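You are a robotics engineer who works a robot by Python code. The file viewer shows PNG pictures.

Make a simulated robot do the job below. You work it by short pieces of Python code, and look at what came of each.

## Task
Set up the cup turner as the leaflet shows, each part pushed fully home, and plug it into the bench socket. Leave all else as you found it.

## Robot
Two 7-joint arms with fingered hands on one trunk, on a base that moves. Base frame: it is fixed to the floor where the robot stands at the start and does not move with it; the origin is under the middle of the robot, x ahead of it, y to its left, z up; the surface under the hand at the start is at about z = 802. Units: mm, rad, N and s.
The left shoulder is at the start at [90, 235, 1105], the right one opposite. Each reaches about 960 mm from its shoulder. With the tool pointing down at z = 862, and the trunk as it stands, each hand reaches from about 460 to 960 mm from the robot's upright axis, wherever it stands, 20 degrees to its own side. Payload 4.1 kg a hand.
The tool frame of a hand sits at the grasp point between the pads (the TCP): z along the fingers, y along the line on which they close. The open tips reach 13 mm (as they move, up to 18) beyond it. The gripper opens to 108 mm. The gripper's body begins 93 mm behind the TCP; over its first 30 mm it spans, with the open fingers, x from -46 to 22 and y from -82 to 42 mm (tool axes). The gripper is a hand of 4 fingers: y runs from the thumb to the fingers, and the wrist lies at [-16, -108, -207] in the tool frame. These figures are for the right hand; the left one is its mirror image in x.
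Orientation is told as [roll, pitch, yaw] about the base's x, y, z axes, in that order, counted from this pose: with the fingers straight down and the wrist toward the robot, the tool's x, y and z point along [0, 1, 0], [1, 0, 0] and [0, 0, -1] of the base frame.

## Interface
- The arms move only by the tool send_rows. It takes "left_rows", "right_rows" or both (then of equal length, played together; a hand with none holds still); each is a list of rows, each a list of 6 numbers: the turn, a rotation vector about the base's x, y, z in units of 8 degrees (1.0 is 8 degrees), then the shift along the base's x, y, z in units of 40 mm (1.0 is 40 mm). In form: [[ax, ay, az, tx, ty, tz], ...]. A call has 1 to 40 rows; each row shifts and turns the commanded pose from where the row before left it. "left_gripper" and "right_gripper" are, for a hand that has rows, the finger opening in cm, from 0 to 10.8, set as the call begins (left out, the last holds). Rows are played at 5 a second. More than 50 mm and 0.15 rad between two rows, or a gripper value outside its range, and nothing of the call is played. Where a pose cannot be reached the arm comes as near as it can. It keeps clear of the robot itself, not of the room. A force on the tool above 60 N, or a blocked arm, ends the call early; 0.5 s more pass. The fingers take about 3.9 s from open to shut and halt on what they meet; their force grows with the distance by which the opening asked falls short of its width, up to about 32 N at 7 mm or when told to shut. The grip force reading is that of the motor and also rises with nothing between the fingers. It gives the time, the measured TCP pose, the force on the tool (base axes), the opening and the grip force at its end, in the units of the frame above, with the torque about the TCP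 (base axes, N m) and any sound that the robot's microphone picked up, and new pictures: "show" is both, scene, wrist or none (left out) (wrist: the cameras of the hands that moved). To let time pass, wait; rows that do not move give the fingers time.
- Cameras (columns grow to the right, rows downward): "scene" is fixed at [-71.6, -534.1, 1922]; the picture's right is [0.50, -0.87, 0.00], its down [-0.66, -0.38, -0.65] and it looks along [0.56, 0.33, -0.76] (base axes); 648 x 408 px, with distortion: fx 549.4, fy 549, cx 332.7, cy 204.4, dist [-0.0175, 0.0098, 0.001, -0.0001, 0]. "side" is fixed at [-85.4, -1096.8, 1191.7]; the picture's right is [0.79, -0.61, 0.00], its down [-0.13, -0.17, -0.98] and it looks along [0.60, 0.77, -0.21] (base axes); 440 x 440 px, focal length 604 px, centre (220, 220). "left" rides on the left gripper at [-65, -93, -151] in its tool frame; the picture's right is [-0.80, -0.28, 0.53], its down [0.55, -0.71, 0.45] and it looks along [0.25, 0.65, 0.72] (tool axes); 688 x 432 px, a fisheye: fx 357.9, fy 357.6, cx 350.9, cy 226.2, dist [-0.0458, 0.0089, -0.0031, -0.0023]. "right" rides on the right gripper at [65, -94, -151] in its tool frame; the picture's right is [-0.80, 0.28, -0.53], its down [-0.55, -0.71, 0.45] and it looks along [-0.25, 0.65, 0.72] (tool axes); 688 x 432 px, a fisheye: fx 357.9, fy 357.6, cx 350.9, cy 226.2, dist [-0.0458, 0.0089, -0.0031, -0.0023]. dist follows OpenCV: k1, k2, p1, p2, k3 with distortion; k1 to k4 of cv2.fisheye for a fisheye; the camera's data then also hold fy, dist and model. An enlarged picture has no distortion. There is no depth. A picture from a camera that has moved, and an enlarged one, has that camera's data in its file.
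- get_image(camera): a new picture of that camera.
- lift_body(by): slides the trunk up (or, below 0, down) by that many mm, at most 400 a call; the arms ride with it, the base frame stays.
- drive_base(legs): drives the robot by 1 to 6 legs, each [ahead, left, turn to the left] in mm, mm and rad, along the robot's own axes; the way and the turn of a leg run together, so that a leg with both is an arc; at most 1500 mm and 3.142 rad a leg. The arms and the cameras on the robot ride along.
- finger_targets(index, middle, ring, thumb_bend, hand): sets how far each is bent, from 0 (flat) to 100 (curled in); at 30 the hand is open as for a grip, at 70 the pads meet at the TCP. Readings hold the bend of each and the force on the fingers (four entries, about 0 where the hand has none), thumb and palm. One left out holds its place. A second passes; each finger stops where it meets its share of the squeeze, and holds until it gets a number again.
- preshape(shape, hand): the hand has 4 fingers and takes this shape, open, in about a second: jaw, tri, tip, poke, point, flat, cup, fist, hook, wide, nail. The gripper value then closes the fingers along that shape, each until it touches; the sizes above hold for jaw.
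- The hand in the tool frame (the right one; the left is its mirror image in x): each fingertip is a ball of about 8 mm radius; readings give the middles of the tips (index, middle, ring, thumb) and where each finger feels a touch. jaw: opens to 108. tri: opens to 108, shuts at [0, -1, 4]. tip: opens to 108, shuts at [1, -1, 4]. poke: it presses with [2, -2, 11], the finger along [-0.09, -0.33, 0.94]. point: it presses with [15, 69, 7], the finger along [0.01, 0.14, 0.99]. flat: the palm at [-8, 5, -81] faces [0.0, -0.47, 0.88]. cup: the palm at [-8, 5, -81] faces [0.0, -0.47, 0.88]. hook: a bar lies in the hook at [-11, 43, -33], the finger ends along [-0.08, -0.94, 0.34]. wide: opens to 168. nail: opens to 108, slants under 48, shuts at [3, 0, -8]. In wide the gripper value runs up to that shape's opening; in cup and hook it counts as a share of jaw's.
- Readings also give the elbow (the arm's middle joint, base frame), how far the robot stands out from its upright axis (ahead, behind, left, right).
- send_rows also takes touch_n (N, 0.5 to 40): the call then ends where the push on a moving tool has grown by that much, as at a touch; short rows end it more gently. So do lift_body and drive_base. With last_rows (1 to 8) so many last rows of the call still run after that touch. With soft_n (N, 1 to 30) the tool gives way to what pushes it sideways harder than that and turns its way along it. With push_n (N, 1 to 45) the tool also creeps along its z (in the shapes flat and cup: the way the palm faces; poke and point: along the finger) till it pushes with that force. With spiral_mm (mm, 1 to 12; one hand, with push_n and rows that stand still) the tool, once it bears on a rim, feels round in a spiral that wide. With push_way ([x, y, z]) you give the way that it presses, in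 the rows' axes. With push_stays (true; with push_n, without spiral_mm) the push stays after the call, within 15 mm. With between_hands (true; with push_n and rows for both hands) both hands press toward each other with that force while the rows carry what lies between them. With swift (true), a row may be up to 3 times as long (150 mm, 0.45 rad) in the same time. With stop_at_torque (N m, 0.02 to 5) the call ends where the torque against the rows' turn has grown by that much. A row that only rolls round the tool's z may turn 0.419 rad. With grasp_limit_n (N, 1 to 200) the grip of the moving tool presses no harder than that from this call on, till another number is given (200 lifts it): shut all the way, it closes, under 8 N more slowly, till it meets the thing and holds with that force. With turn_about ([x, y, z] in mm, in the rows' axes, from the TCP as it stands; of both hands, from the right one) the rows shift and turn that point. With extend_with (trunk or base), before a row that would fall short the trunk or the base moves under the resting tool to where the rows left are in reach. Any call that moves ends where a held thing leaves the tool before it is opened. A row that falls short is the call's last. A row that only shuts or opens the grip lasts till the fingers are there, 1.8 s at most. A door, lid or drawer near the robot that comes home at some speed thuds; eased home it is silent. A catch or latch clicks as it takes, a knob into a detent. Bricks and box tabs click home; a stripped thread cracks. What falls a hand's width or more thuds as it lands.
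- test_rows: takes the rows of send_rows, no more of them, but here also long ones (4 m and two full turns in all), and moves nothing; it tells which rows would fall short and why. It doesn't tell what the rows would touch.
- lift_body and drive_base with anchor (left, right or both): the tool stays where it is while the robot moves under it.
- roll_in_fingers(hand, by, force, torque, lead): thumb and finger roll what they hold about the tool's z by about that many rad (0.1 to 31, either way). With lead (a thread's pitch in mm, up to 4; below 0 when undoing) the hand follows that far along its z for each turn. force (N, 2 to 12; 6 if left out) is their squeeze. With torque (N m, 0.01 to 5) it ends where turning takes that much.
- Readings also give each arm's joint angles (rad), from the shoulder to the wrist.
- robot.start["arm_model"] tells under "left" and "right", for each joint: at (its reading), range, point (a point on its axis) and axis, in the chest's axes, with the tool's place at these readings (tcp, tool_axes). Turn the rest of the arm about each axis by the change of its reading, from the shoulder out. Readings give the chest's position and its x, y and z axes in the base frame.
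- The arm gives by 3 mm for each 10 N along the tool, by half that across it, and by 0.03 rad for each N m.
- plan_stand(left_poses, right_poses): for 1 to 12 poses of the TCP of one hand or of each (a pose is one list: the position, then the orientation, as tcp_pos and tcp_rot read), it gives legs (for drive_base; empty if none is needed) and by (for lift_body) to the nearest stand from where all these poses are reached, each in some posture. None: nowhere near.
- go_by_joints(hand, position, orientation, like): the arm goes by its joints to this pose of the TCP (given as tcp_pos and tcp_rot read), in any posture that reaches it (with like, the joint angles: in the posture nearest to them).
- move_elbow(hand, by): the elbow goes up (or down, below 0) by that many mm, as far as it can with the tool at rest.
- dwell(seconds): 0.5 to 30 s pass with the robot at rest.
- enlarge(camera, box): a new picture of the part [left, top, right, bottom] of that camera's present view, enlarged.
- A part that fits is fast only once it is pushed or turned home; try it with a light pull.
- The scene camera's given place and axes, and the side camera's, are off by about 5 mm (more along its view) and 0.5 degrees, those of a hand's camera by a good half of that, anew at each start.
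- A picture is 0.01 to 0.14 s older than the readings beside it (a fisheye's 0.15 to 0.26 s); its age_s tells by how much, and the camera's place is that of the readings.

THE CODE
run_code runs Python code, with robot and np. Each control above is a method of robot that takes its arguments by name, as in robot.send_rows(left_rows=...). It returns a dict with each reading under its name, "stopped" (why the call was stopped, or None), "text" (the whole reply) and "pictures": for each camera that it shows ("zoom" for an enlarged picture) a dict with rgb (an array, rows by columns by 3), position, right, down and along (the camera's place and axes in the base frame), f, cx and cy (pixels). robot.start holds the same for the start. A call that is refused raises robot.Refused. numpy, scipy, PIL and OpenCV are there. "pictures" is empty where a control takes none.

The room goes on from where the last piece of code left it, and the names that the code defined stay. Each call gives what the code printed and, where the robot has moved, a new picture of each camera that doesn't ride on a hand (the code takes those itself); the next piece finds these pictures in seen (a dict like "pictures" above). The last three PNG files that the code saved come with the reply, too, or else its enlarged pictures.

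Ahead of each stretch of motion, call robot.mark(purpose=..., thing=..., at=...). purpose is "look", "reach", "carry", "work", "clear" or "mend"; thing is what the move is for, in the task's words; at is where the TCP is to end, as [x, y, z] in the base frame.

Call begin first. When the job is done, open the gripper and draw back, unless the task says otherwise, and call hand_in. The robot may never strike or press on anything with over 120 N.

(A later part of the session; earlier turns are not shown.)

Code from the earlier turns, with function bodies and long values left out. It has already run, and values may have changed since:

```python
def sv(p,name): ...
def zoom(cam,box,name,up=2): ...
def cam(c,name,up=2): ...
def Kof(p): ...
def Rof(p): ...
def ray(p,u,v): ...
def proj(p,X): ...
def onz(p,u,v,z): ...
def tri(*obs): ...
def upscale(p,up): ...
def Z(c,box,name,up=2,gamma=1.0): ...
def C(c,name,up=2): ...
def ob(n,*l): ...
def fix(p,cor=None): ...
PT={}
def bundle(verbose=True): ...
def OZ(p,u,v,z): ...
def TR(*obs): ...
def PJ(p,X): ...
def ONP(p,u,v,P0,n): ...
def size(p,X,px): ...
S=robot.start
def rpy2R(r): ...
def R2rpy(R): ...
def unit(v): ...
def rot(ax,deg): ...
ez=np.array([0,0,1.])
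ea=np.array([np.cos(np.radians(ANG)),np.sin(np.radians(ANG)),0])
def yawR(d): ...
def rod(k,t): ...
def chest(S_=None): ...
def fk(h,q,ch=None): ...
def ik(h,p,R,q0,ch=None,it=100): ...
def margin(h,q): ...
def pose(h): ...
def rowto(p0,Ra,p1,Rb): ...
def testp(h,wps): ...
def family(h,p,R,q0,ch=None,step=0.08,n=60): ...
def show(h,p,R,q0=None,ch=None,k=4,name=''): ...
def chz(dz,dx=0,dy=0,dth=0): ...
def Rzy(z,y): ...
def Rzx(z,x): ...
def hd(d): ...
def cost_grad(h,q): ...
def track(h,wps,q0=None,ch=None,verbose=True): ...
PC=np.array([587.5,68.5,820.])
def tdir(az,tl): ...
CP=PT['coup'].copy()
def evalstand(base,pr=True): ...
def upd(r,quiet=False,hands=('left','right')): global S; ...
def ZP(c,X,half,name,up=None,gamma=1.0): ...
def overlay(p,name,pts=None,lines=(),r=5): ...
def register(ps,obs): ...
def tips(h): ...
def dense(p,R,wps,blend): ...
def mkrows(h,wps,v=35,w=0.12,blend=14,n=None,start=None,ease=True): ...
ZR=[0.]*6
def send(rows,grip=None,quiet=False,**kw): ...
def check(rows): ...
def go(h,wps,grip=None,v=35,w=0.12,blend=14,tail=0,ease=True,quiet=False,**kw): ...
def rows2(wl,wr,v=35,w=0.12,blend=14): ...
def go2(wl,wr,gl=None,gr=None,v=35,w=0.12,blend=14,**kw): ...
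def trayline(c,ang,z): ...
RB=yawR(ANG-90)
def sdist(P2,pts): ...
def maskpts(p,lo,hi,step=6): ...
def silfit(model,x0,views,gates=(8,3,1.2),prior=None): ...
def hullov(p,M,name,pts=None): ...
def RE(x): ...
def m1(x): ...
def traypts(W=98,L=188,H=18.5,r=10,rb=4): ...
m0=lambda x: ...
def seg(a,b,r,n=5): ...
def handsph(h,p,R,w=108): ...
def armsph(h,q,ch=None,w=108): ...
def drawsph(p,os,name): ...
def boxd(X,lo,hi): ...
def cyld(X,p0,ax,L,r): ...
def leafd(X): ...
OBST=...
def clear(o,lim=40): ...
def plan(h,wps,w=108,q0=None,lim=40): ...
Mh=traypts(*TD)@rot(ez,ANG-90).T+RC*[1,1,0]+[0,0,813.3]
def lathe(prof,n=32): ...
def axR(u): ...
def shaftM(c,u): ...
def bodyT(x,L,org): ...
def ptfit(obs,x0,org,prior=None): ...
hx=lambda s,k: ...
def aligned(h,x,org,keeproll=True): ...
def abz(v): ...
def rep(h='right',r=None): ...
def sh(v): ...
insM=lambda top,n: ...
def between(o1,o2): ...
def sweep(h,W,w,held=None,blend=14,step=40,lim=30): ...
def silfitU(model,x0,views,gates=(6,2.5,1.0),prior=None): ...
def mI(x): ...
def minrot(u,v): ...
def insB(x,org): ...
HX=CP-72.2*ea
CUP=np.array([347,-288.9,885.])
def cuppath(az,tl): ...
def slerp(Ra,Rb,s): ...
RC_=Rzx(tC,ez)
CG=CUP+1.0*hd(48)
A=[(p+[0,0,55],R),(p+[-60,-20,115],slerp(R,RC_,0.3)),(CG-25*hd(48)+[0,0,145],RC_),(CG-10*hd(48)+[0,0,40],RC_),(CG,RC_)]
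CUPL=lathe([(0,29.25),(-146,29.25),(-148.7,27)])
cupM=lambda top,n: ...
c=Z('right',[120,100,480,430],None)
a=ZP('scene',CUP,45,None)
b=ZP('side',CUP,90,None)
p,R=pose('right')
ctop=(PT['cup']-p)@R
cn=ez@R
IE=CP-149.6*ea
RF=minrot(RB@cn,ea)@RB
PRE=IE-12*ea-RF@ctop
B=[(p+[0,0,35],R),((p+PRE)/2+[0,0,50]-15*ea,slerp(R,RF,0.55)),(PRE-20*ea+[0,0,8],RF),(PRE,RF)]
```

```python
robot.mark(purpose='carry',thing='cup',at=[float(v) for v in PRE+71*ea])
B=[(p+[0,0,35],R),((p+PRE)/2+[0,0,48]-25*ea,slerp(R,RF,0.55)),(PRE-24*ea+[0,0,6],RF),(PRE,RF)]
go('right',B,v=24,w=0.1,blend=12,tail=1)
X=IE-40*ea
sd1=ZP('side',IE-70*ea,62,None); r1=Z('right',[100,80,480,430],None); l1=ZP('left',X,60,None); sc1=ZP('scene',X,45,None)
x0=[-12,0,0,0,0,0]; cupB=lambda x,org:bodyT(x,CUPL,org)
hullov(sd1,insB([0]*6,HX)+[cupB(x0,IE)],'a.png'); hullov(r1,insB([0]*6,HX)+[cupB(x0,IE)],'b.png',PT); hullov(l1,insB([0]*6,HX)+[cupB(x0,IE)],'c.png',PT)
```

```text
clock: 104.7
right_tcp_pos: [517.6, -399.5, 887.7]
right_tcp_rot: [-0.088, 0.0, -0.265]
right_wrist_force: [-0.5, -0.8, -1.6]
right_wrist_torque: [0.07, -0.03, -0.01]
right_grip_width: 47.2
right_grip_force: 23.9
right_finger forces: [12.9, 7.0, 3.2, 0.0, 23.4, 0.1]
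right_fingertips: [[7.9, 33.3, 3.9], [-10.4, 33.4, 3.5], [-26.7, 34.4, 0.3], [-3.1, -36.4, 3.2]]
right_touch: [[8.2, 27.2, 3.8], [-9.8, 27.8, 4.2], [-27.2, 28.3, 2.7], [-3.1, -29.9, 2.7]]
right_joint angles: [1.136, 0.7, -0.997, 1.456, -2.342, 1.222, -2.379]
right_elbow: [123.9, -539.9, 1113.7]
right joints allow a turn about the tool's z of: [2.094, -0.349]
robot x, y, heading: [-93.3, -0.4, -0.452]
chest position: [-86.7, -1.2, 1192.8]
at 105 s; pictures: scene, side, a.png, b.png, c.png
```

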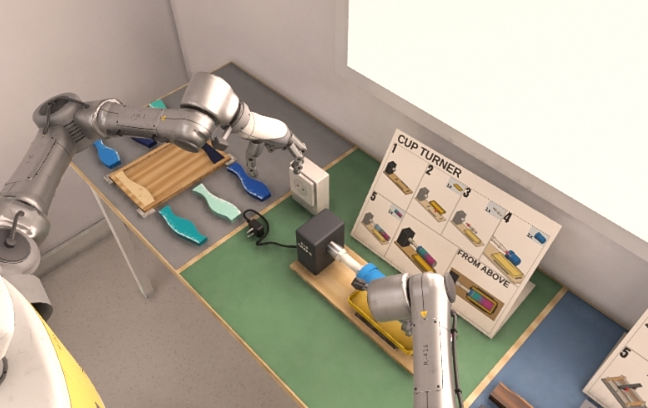

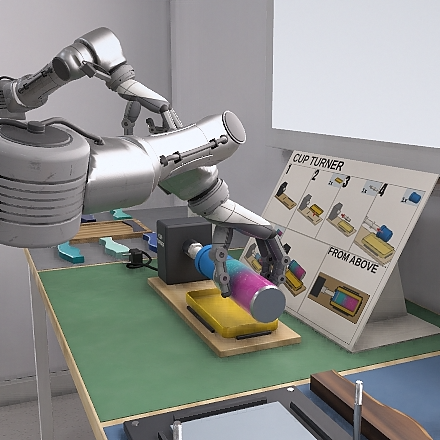

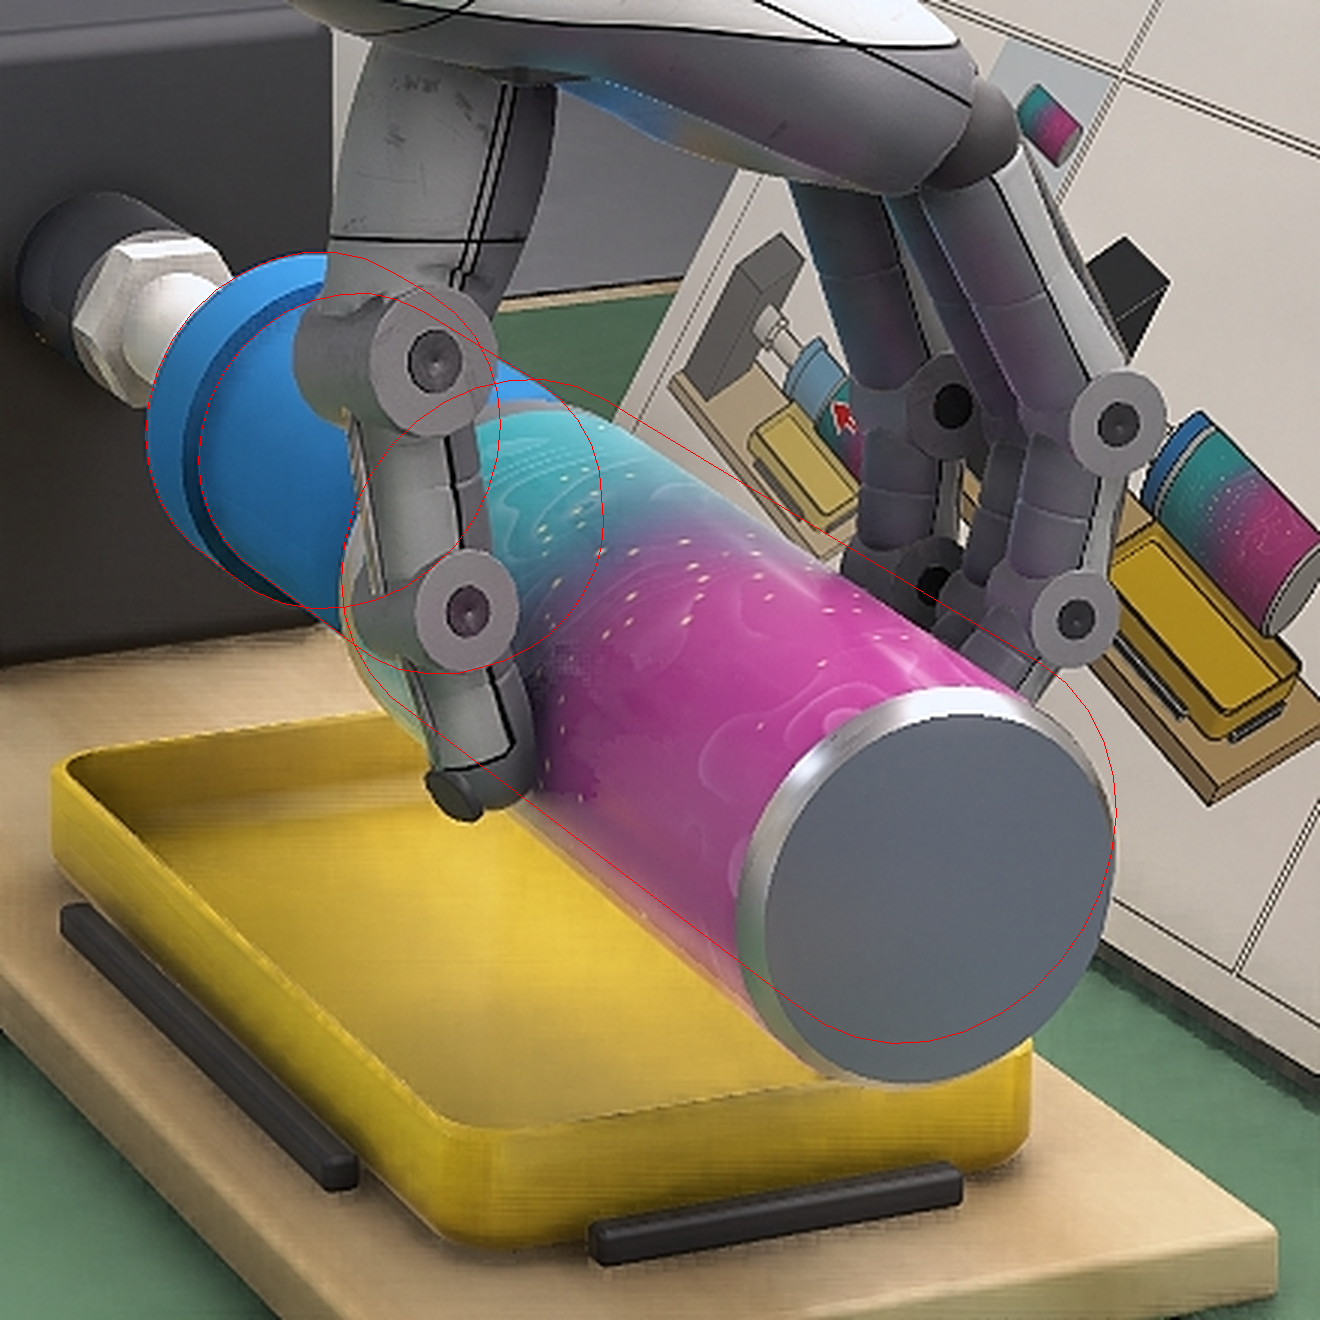

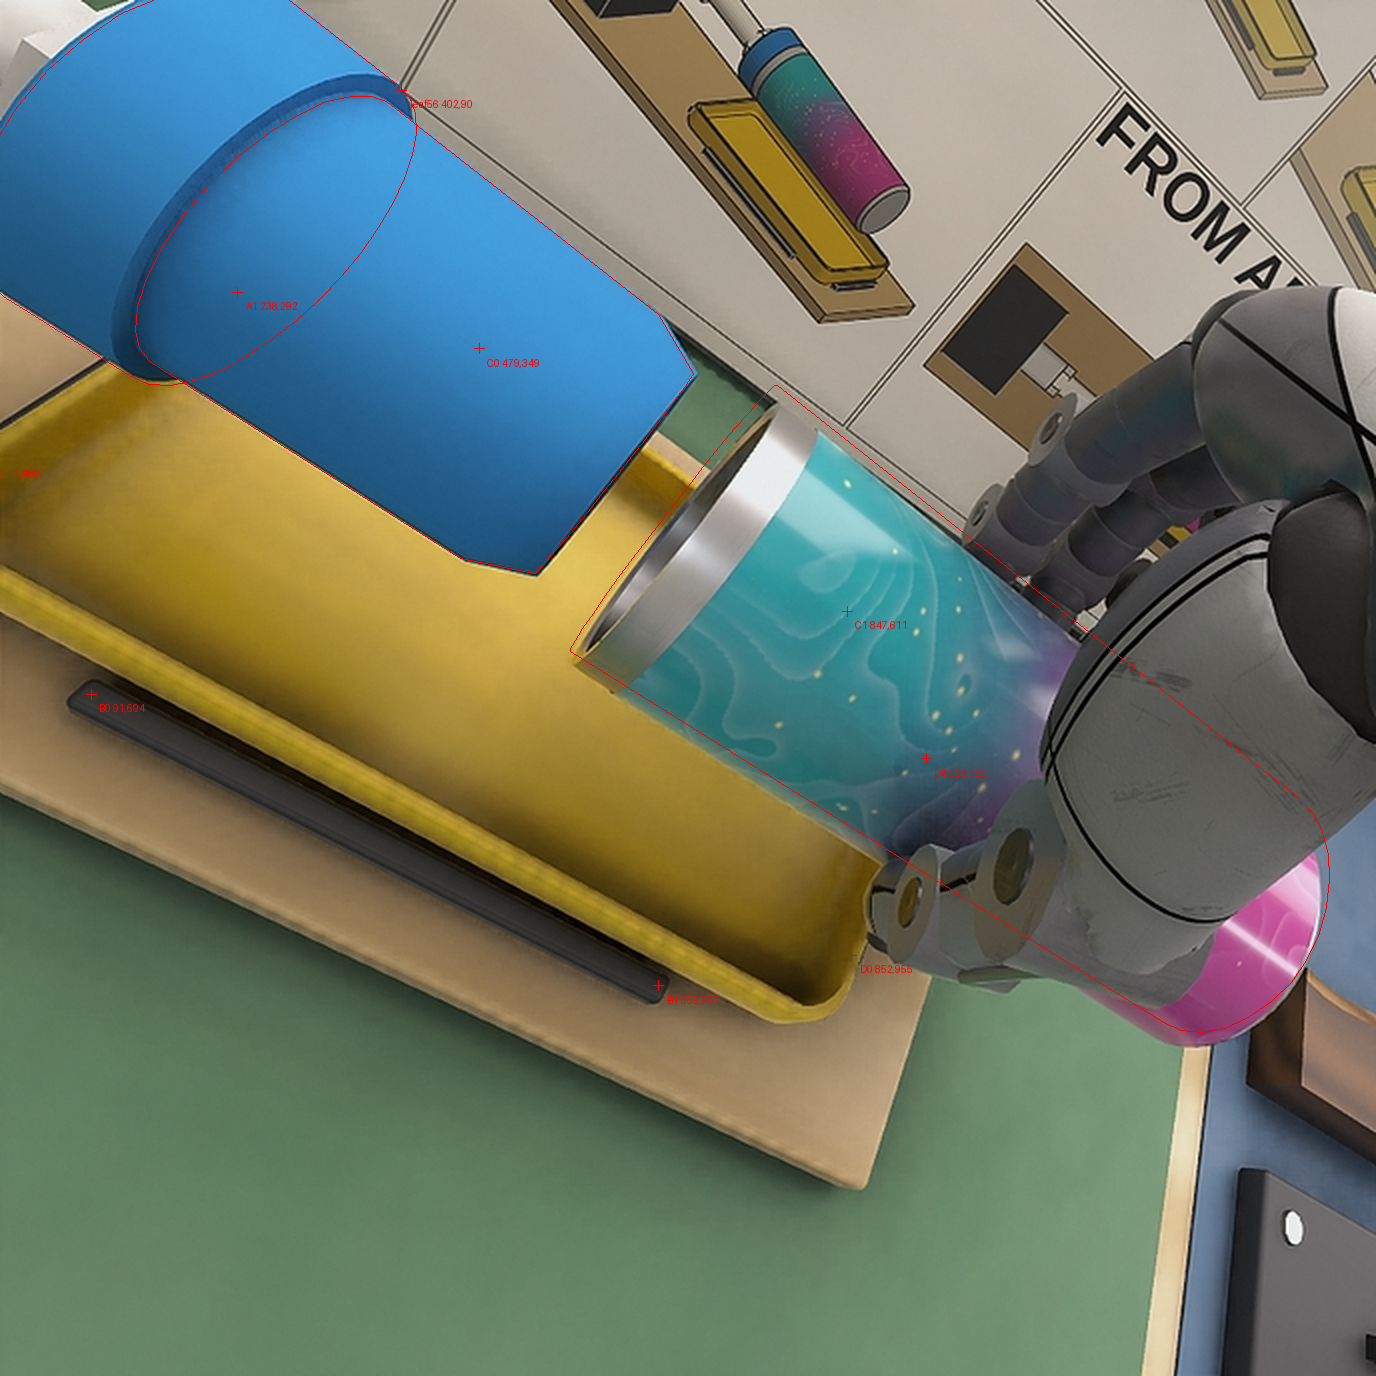

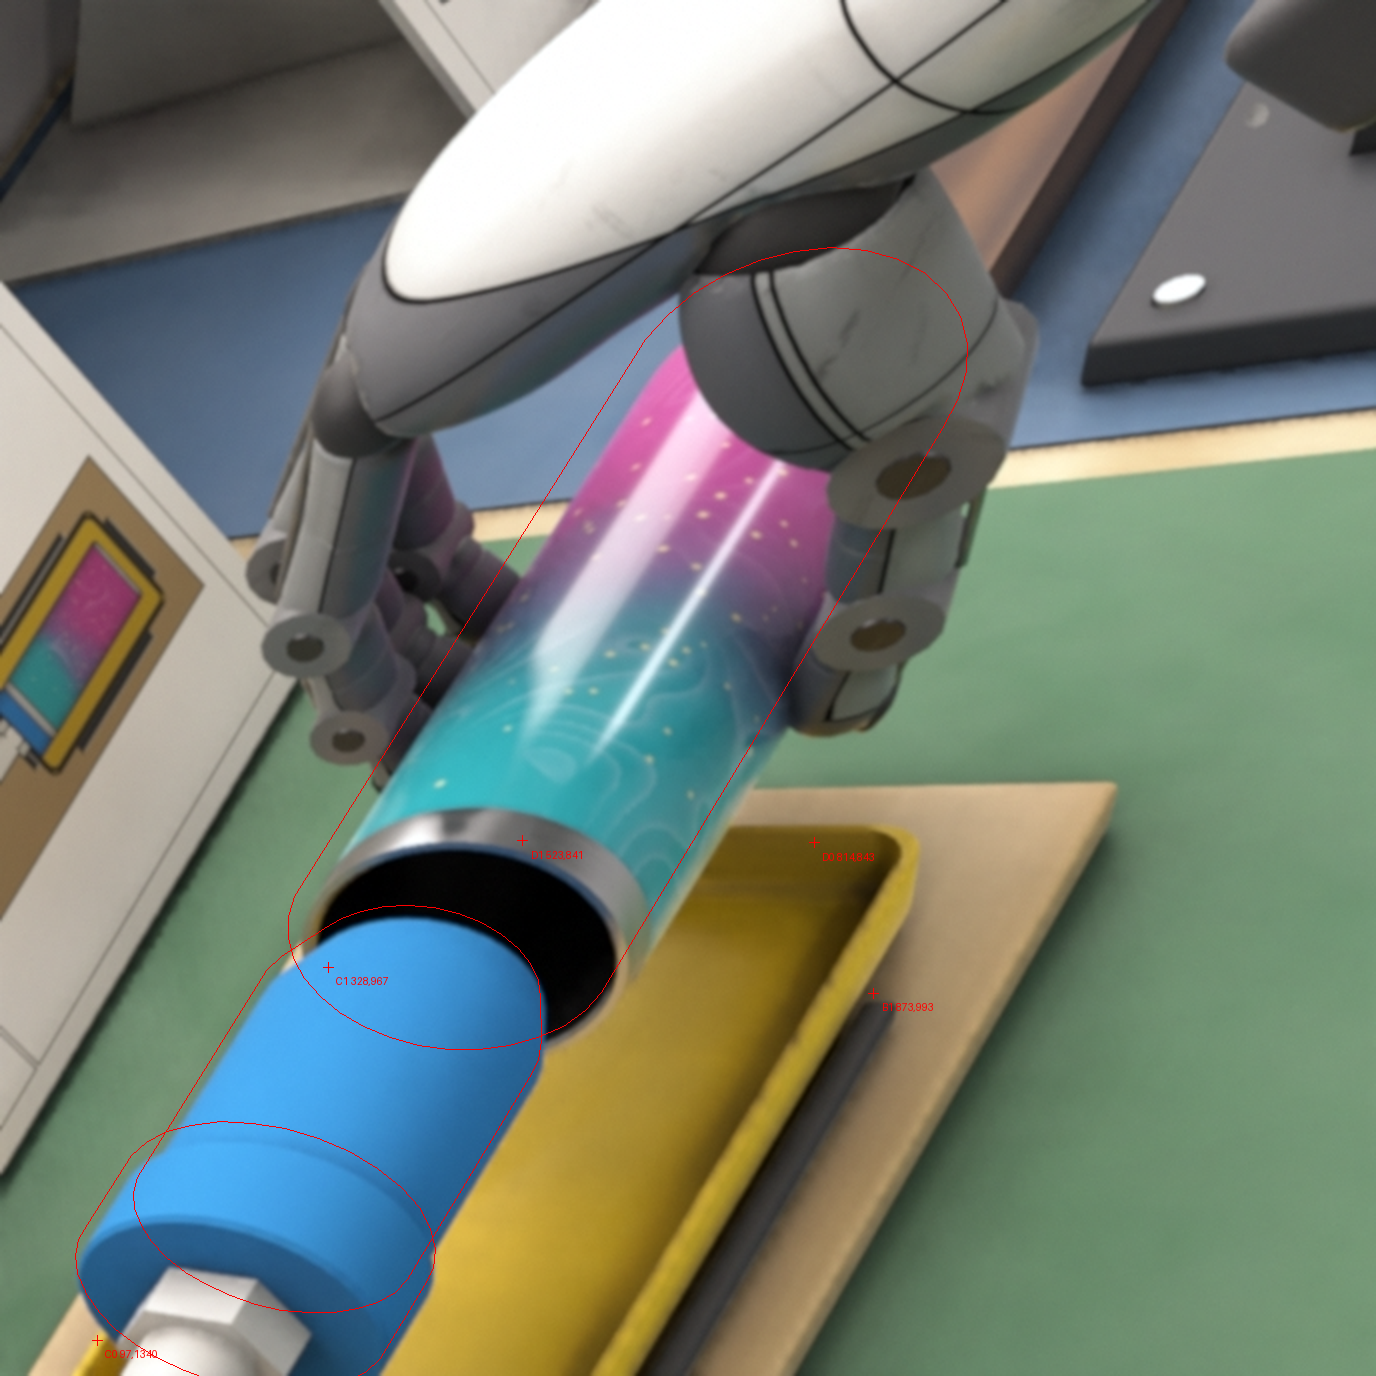

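```python
import inspect
print(S.keys() if hasattr(S,'keys') else S)
print(pose('right'))
print(IE,CP,HX)
```

```text
dict_keys(['stopped', 'text', 'clock', 'left_tcp_pos', 'left_tcp_rot', 'left_wrist_force', 'left_wrist_torque', 'left_grip_width', 'left_grip_force', 'left_shape', 'left_bend', 'left_finger forces', 'left_fingertips', 'left_joint angles', 'left_elbow', 'right_tcp_pos', 'right_tcp_rot', 'right_wrist_force', 'right_wrist_torque', 'right_grip_width', 'right_grip_force', 'right_shape', 'right_bend', 'right_finger forces', 'right_fingertips', 'right_joint angles', 'right_elbow', 'trunk travel left (down, up)', 'robot x, y, heading', 'stands out', 'chest position', 'chest axes', 'pictures', 'arm_model', "right joints allow a turn about the tool's z of", 'left_mean force', 'right_mean force', 'right_touch', 'heard', 'stopped in row 12 (right hand)', 'stopped in row 6 (right hand)', "left joints allow a turn about the tool's z of", 'left_touch'])
(array([ 517.6, -399.5,  887.7]), array([[ 0.26,  0.97, -0.02],
       [ 0.96, -0.26, -0.08],
       [-0.09,  0.  , -1.  ]]))
[ 538.71 -323.69  888.95] [ 578.31 -179.42  888.95] [ 559.2  -249.05  888.95]
at 105 s; pictures: none, as the robot has not moved
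```

```python
Psd=[(520,402),(580,412),(700,480),(820,562),(940,640),(1116,860),(1095,960),(1000,1058),(900,1087),(800,1060),(700,975),(600,888),(345,640)]
Pr=[(779,401),(820,430),(950,532),(577,664),(700,745),(850,838),(1100,1005),(1195,1046),(1260,1025),(1320,910)]
mod=lambda y:cupB([y[0],y[1],y[2],0,y[3],y[4]],IE)
y=silfit(mod,[-12,0,-3,-1,0],[(sd1,Psd),(r1,Pr)]); print(y)
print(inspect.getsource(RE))
M=mod(y); MI=insB([0,0,0,0,0,0],HX)
hullov(sd1,[M,MI],'a.png'); hullov(r1,[M,MI],'b.png'); hullov(sc1,[M,MI],'c.png')
```

```text
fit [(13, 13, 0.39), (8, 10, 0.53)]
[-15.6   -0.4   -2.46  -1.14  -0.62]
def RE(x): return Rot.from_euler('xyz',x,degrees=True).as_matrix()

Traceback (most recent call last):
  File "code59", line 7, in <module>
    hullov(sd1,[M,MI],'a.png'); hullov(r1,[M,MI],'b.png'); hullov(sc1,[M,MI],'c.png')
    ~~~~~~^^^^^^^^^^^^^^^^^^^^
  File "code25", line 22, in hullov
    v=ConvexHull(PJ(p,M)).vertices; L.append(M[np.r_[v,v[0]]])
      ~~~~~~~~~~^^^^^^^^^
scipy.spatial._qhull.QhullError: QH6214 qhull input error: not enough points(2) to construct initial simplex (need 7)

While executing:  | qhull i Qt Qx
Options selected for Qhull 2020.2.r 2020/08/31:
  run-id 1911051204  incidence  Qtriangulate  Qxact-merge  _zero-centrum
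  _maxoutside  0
at 105 s; pictures: none, as the robot has not moved
```

```python
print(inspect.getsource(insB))
print(type(MI),len(MI),np.array(MI[0]).shape)
MI=insB([0,0,0,0,0,0],HX)
for m in MI: print(np.array([ (m-CP)@ea]).min(), np.array([ (m-CP)@ea]).max())
hullov(sd1,[M]+list(MI),'a.png'); hullov(r1,[M]+list(MI),'b.png'); hullov(sc1,[M]+list(MI),'c.png')
```

```text
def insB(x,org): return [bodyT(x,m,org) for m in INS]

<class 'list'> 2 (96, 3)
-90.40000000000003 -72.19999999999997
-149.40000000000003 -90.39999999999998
at 105 s; pictures: a.png, b.png, c.png
```

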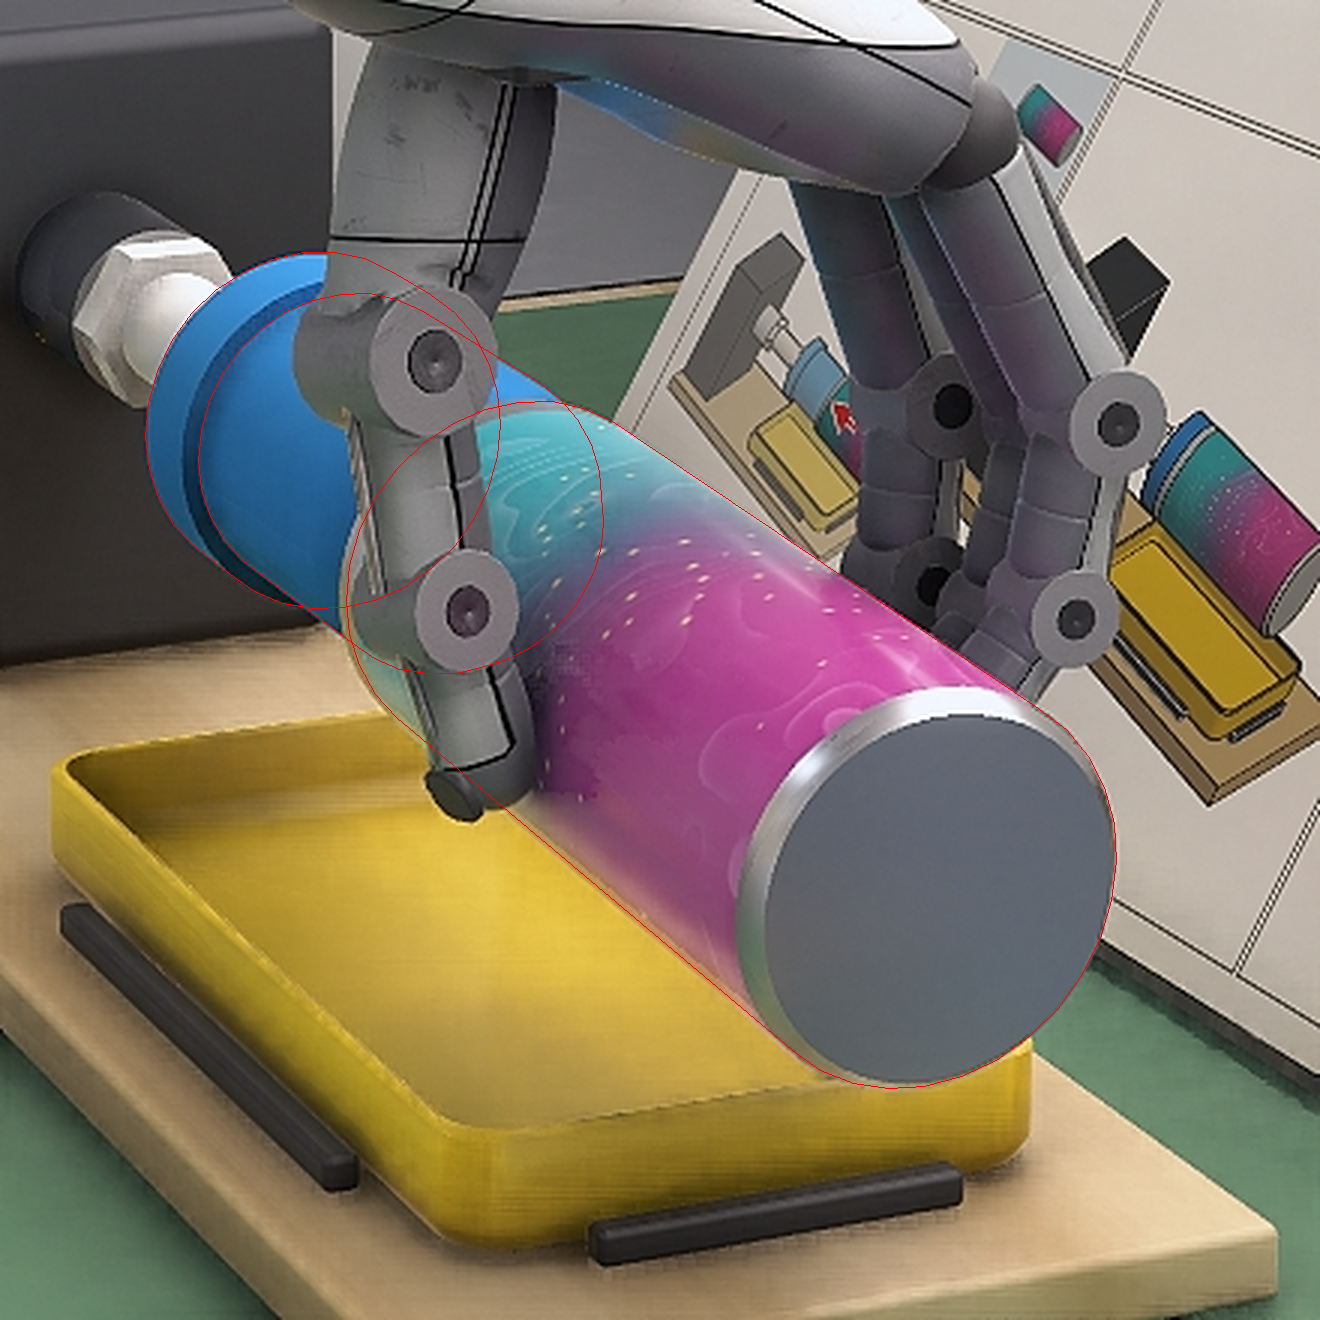

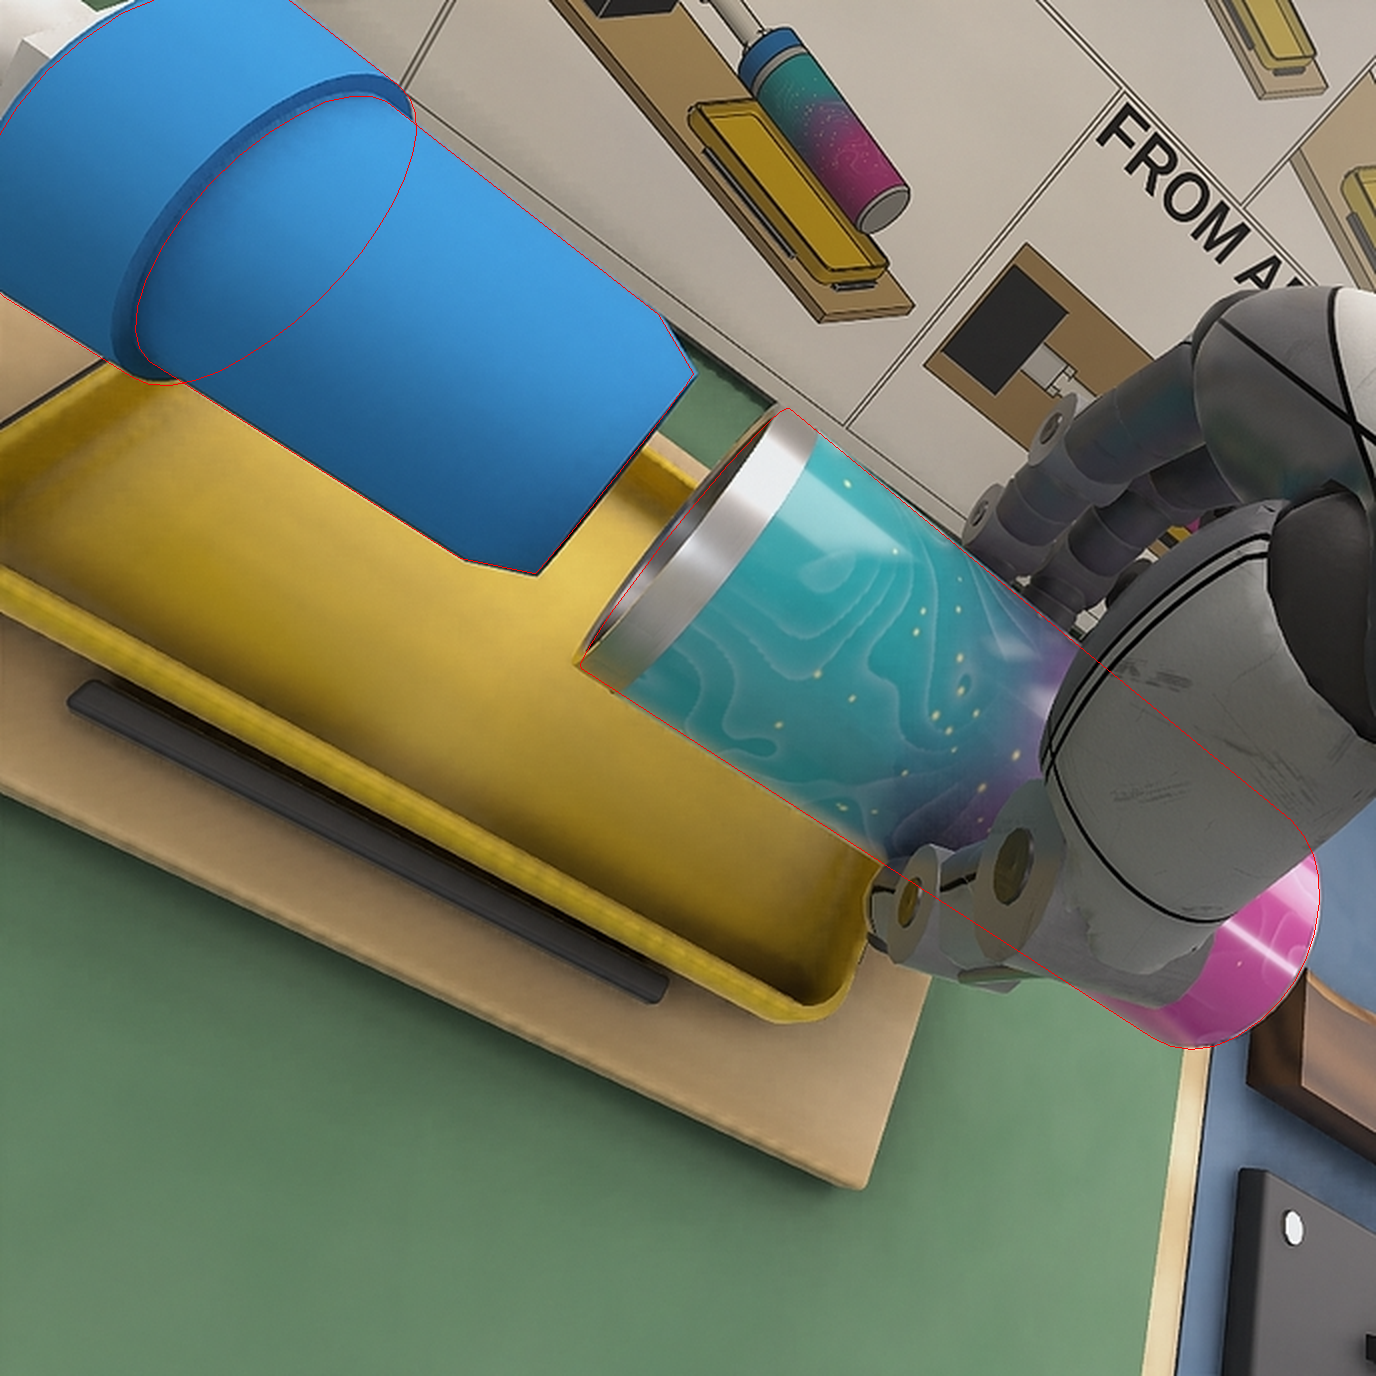

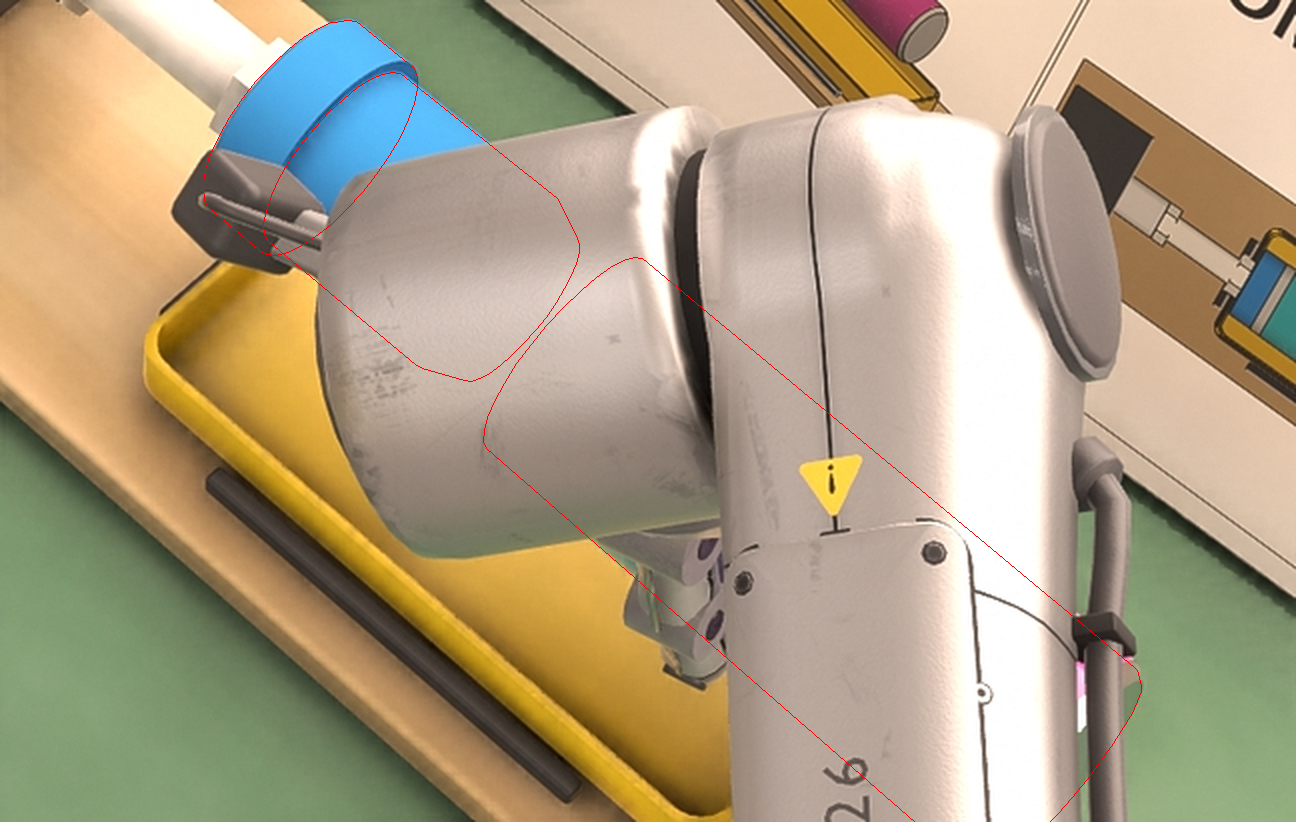

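```python
def mod2(y):
    L=CUPL.copy(); L[L[:,0]<-70,0]-=y[5]
    return bodyT([y[0],y[1],y[2],0,y[3],y[4]],L,IE)
y=silfit(mod2,[-13,-0.4,-2.5,-1.1,-0.6,2.5],[(sd1,Psd),(r1,Pr)]); print(y)
xc=np.array([y[0],y[1],y[2],0,y[3],y[4]])
f=aligned('right',xc,IE)
print(pose('right')[0],f(-8)[0],f(-4)[0],f(59.2)[0])
print(S['right_wrist_force'],S['right_wrist_torque'])
```

```text
fit [(13, 13, 0.31), (9, 10, 0.46)]
[-11.7    0.4   -3.42  -0.65  -0.96   4.29]
[ 517.6 -399.5  887.7] [ 519.29 -396.1   891.88] [ 520.35 -392.24  891.88] [ 537.08 -331.3   891.88]
[-0.5, -0.8, -1.6] [0.07, -0.03, -0.01]
at 105 s; pictures: none, as the robot has not moved
```

```python
xc=np.array([-13,0,-3.0,0,-0.9,-0.7])
f=aligned('right',xc,IE)
robot.mark(purpose='carry',thing='cup',at=[float(v) for v in f(-3)[0]])
r=go('right',[f(-8),f(-3)],v=4,blend=1,tail=2); rep('right',r)
print(pose('right')[0]-f(-3)[0])
sd2=ZP('side',IE-30*ea,55,None); r2=ZP('right',IE-10*ea,120,None)
M=mod2([-3,0,0,0,0,2.5])
hullov(sd2,[M]+list(MI),'a.png'); hullov(r2,[M]+list(MI),'b.png')
```

```text
clock: 106.6
right_tcp_pos: [519.5, -391.9, 891.7]
right_tcp_rot: [-0.099, 0.004, -0.256]
right_wrist_force: [-0.8, 0.5, -1.5]
right_mean force: [-0.16, 0.19, -1.22]
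right_wrist_torque: [0.02, -0.02, -0.01]
right_grip_width: 47.0
right_grip_force: 23.8
right_finger forces: [12.5, 7.6, 3.1, 0.1, 23.2, 0.0]
right_fingertips: [[9.3, 32.0, 3.0], [-9.4, 32.8, 3.7], [-26.7, 34.4, 0.3], [-3.1, -36.4, 3.2]]
right_touch: [[9.6, 27.9, 3.7], [-9.8, 27.8, 4.0], [-26.9, 28.0, 1.9], [-3.3, -31.7, 2.0]]
right_joint angles: [1.154, 0.682, -1.004, 1.454, -2.346, 1.239, -2.375]
right_elbow: [130.0, -537.3, 1112.4]
right joints allow a turn about the tool's z of: [2.094, -0.349]
robot x, y, heading: [-93.3, -0.4, -0.452]
chest position: [-86.7, -1.1, 1192.8]
tcp abz rel coupling [-220.46   -0.47    2.75] F abz [ 0.14 -0.2  -1.22] T abz [-0.01  0.02 -0.01]
[-1.53 -1.87 -0.03]
at 107 s; pictures: scene, side, a.png, b.png
```

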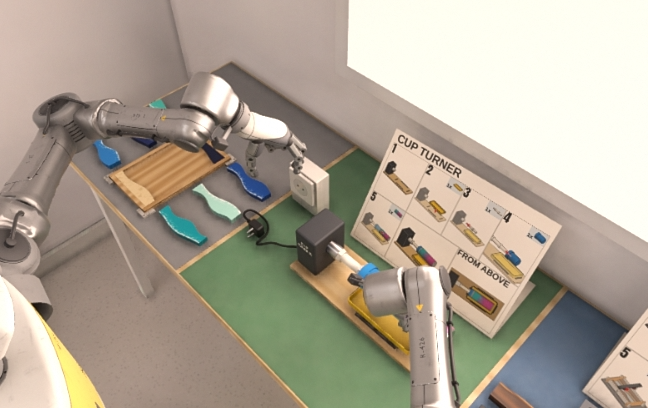

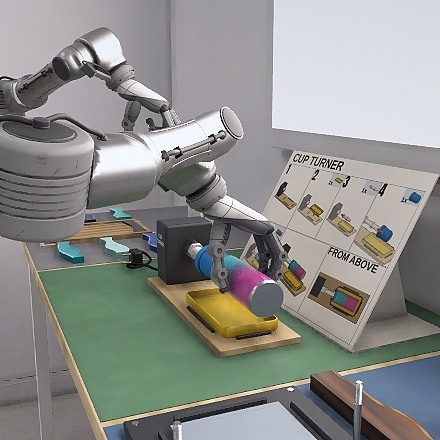

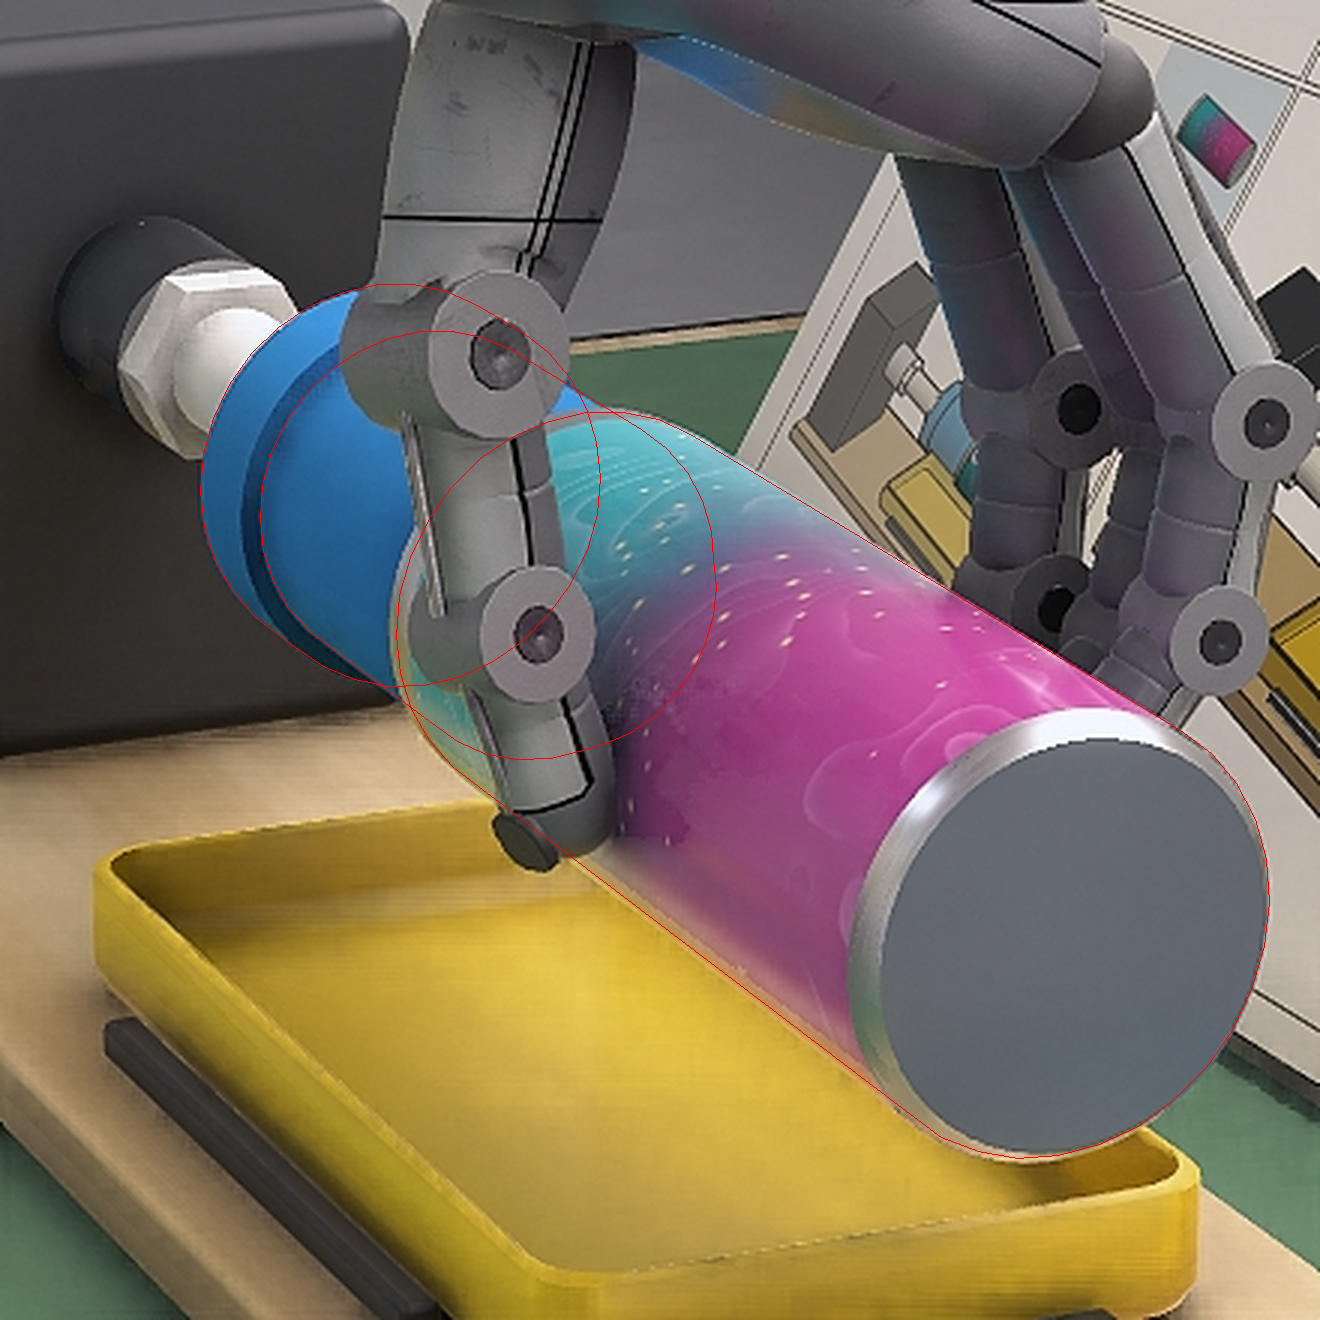

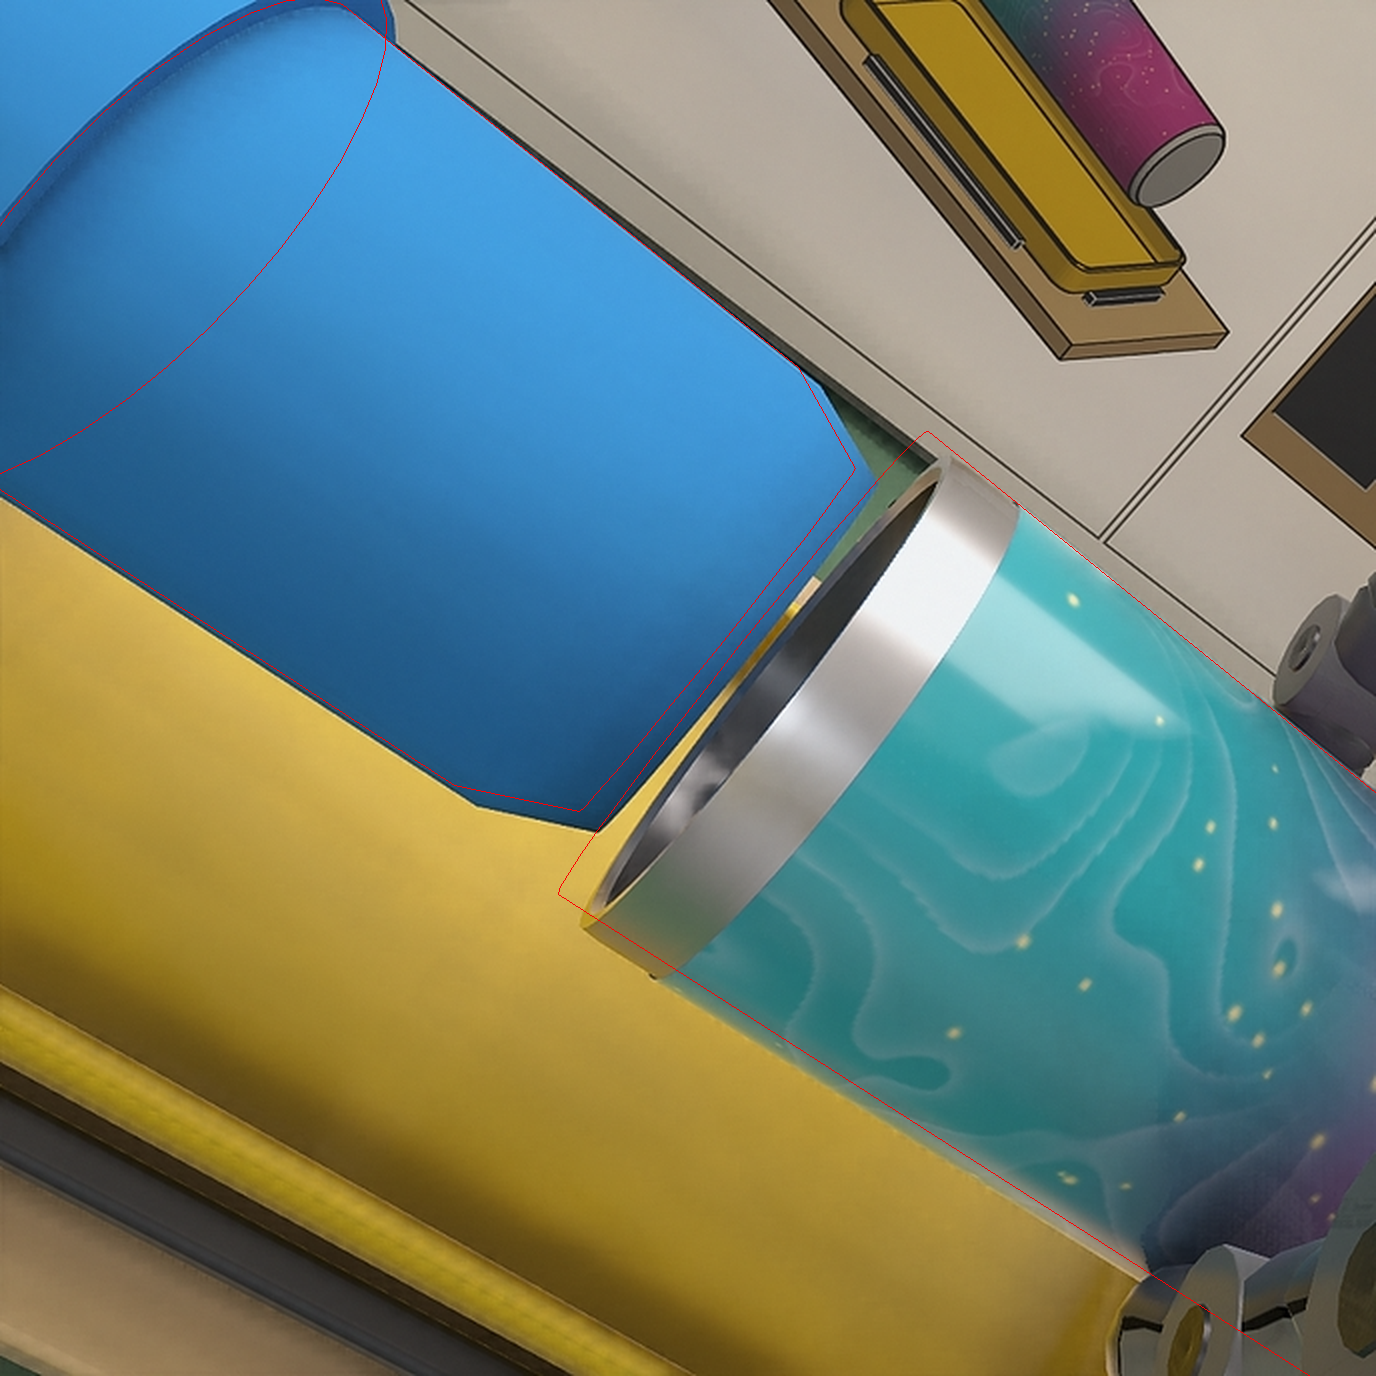

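```python
robot.mark(purpose='work',thing='cup',at=[float(v) for v in f(59.2)[0]])
r=go('right',[f(1),f(60)],v=4,blend=1,ease=False,touch_n=8); rep('right',r)
print(abz(pose('right')[0]-f(0)[0]))
sd2=ZP('side',IE,55,None); r2=ZP('right',IE+30*ea,130,None)
hullov(sd2,list(MI),'a.png'); hullov(r2,list(MI),'b.png')
```

```text
clock: 110.5
right_tcp_pos: [540.0, -331.2, 890.7]
right_tcp_rot: [-0.106, 0.0, -0.255]
right_wrist_force: [1.0, -2.3, -1.8]
right_wrist_torque: [0.01, 0.01, -0.16]
right_grip_width: 47.6
right_grip_force: 24.3
right_finger forces: [13.7, 7.8, 3.1, 0.1, 23.2, 0.0]
right_fingertips: [[8.4, 33.0, 4.1], [-9.9, 32.8, 4.4], [-27.2, 33.0, 0.7], [-3.1, -36.4, 3.2]]
right_touch: [[8.9, 27.6, 4.3], [-9.9, 28.4, 4.4], [-25.6, 28.3, 0.4], [-3.1, -31.0, 3.3]]
right_joint angles: [1.206, 0.564, -1.042, 1.428, -2.398, 1.297, -2.288]
right_elbow: [163.7, -501.5, 1113.5]
right joints allow a turn about the tool's z of: [1.92, -0.524]
robot x, y, heading: [-93.3, -0.4, -0.454]
chest position: [-86.4, -1.3, 1192.8]
heard: snap
tcp abz rel coupling [-156.5     3.23    1.75] F abz [-1.95  1.57 -1.8 ] T abz [ 0.01  0.01 -0.16]
[58.76  2.72 -1.03]
at 111 s; pictures: scene, side, a.png, b.png
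```

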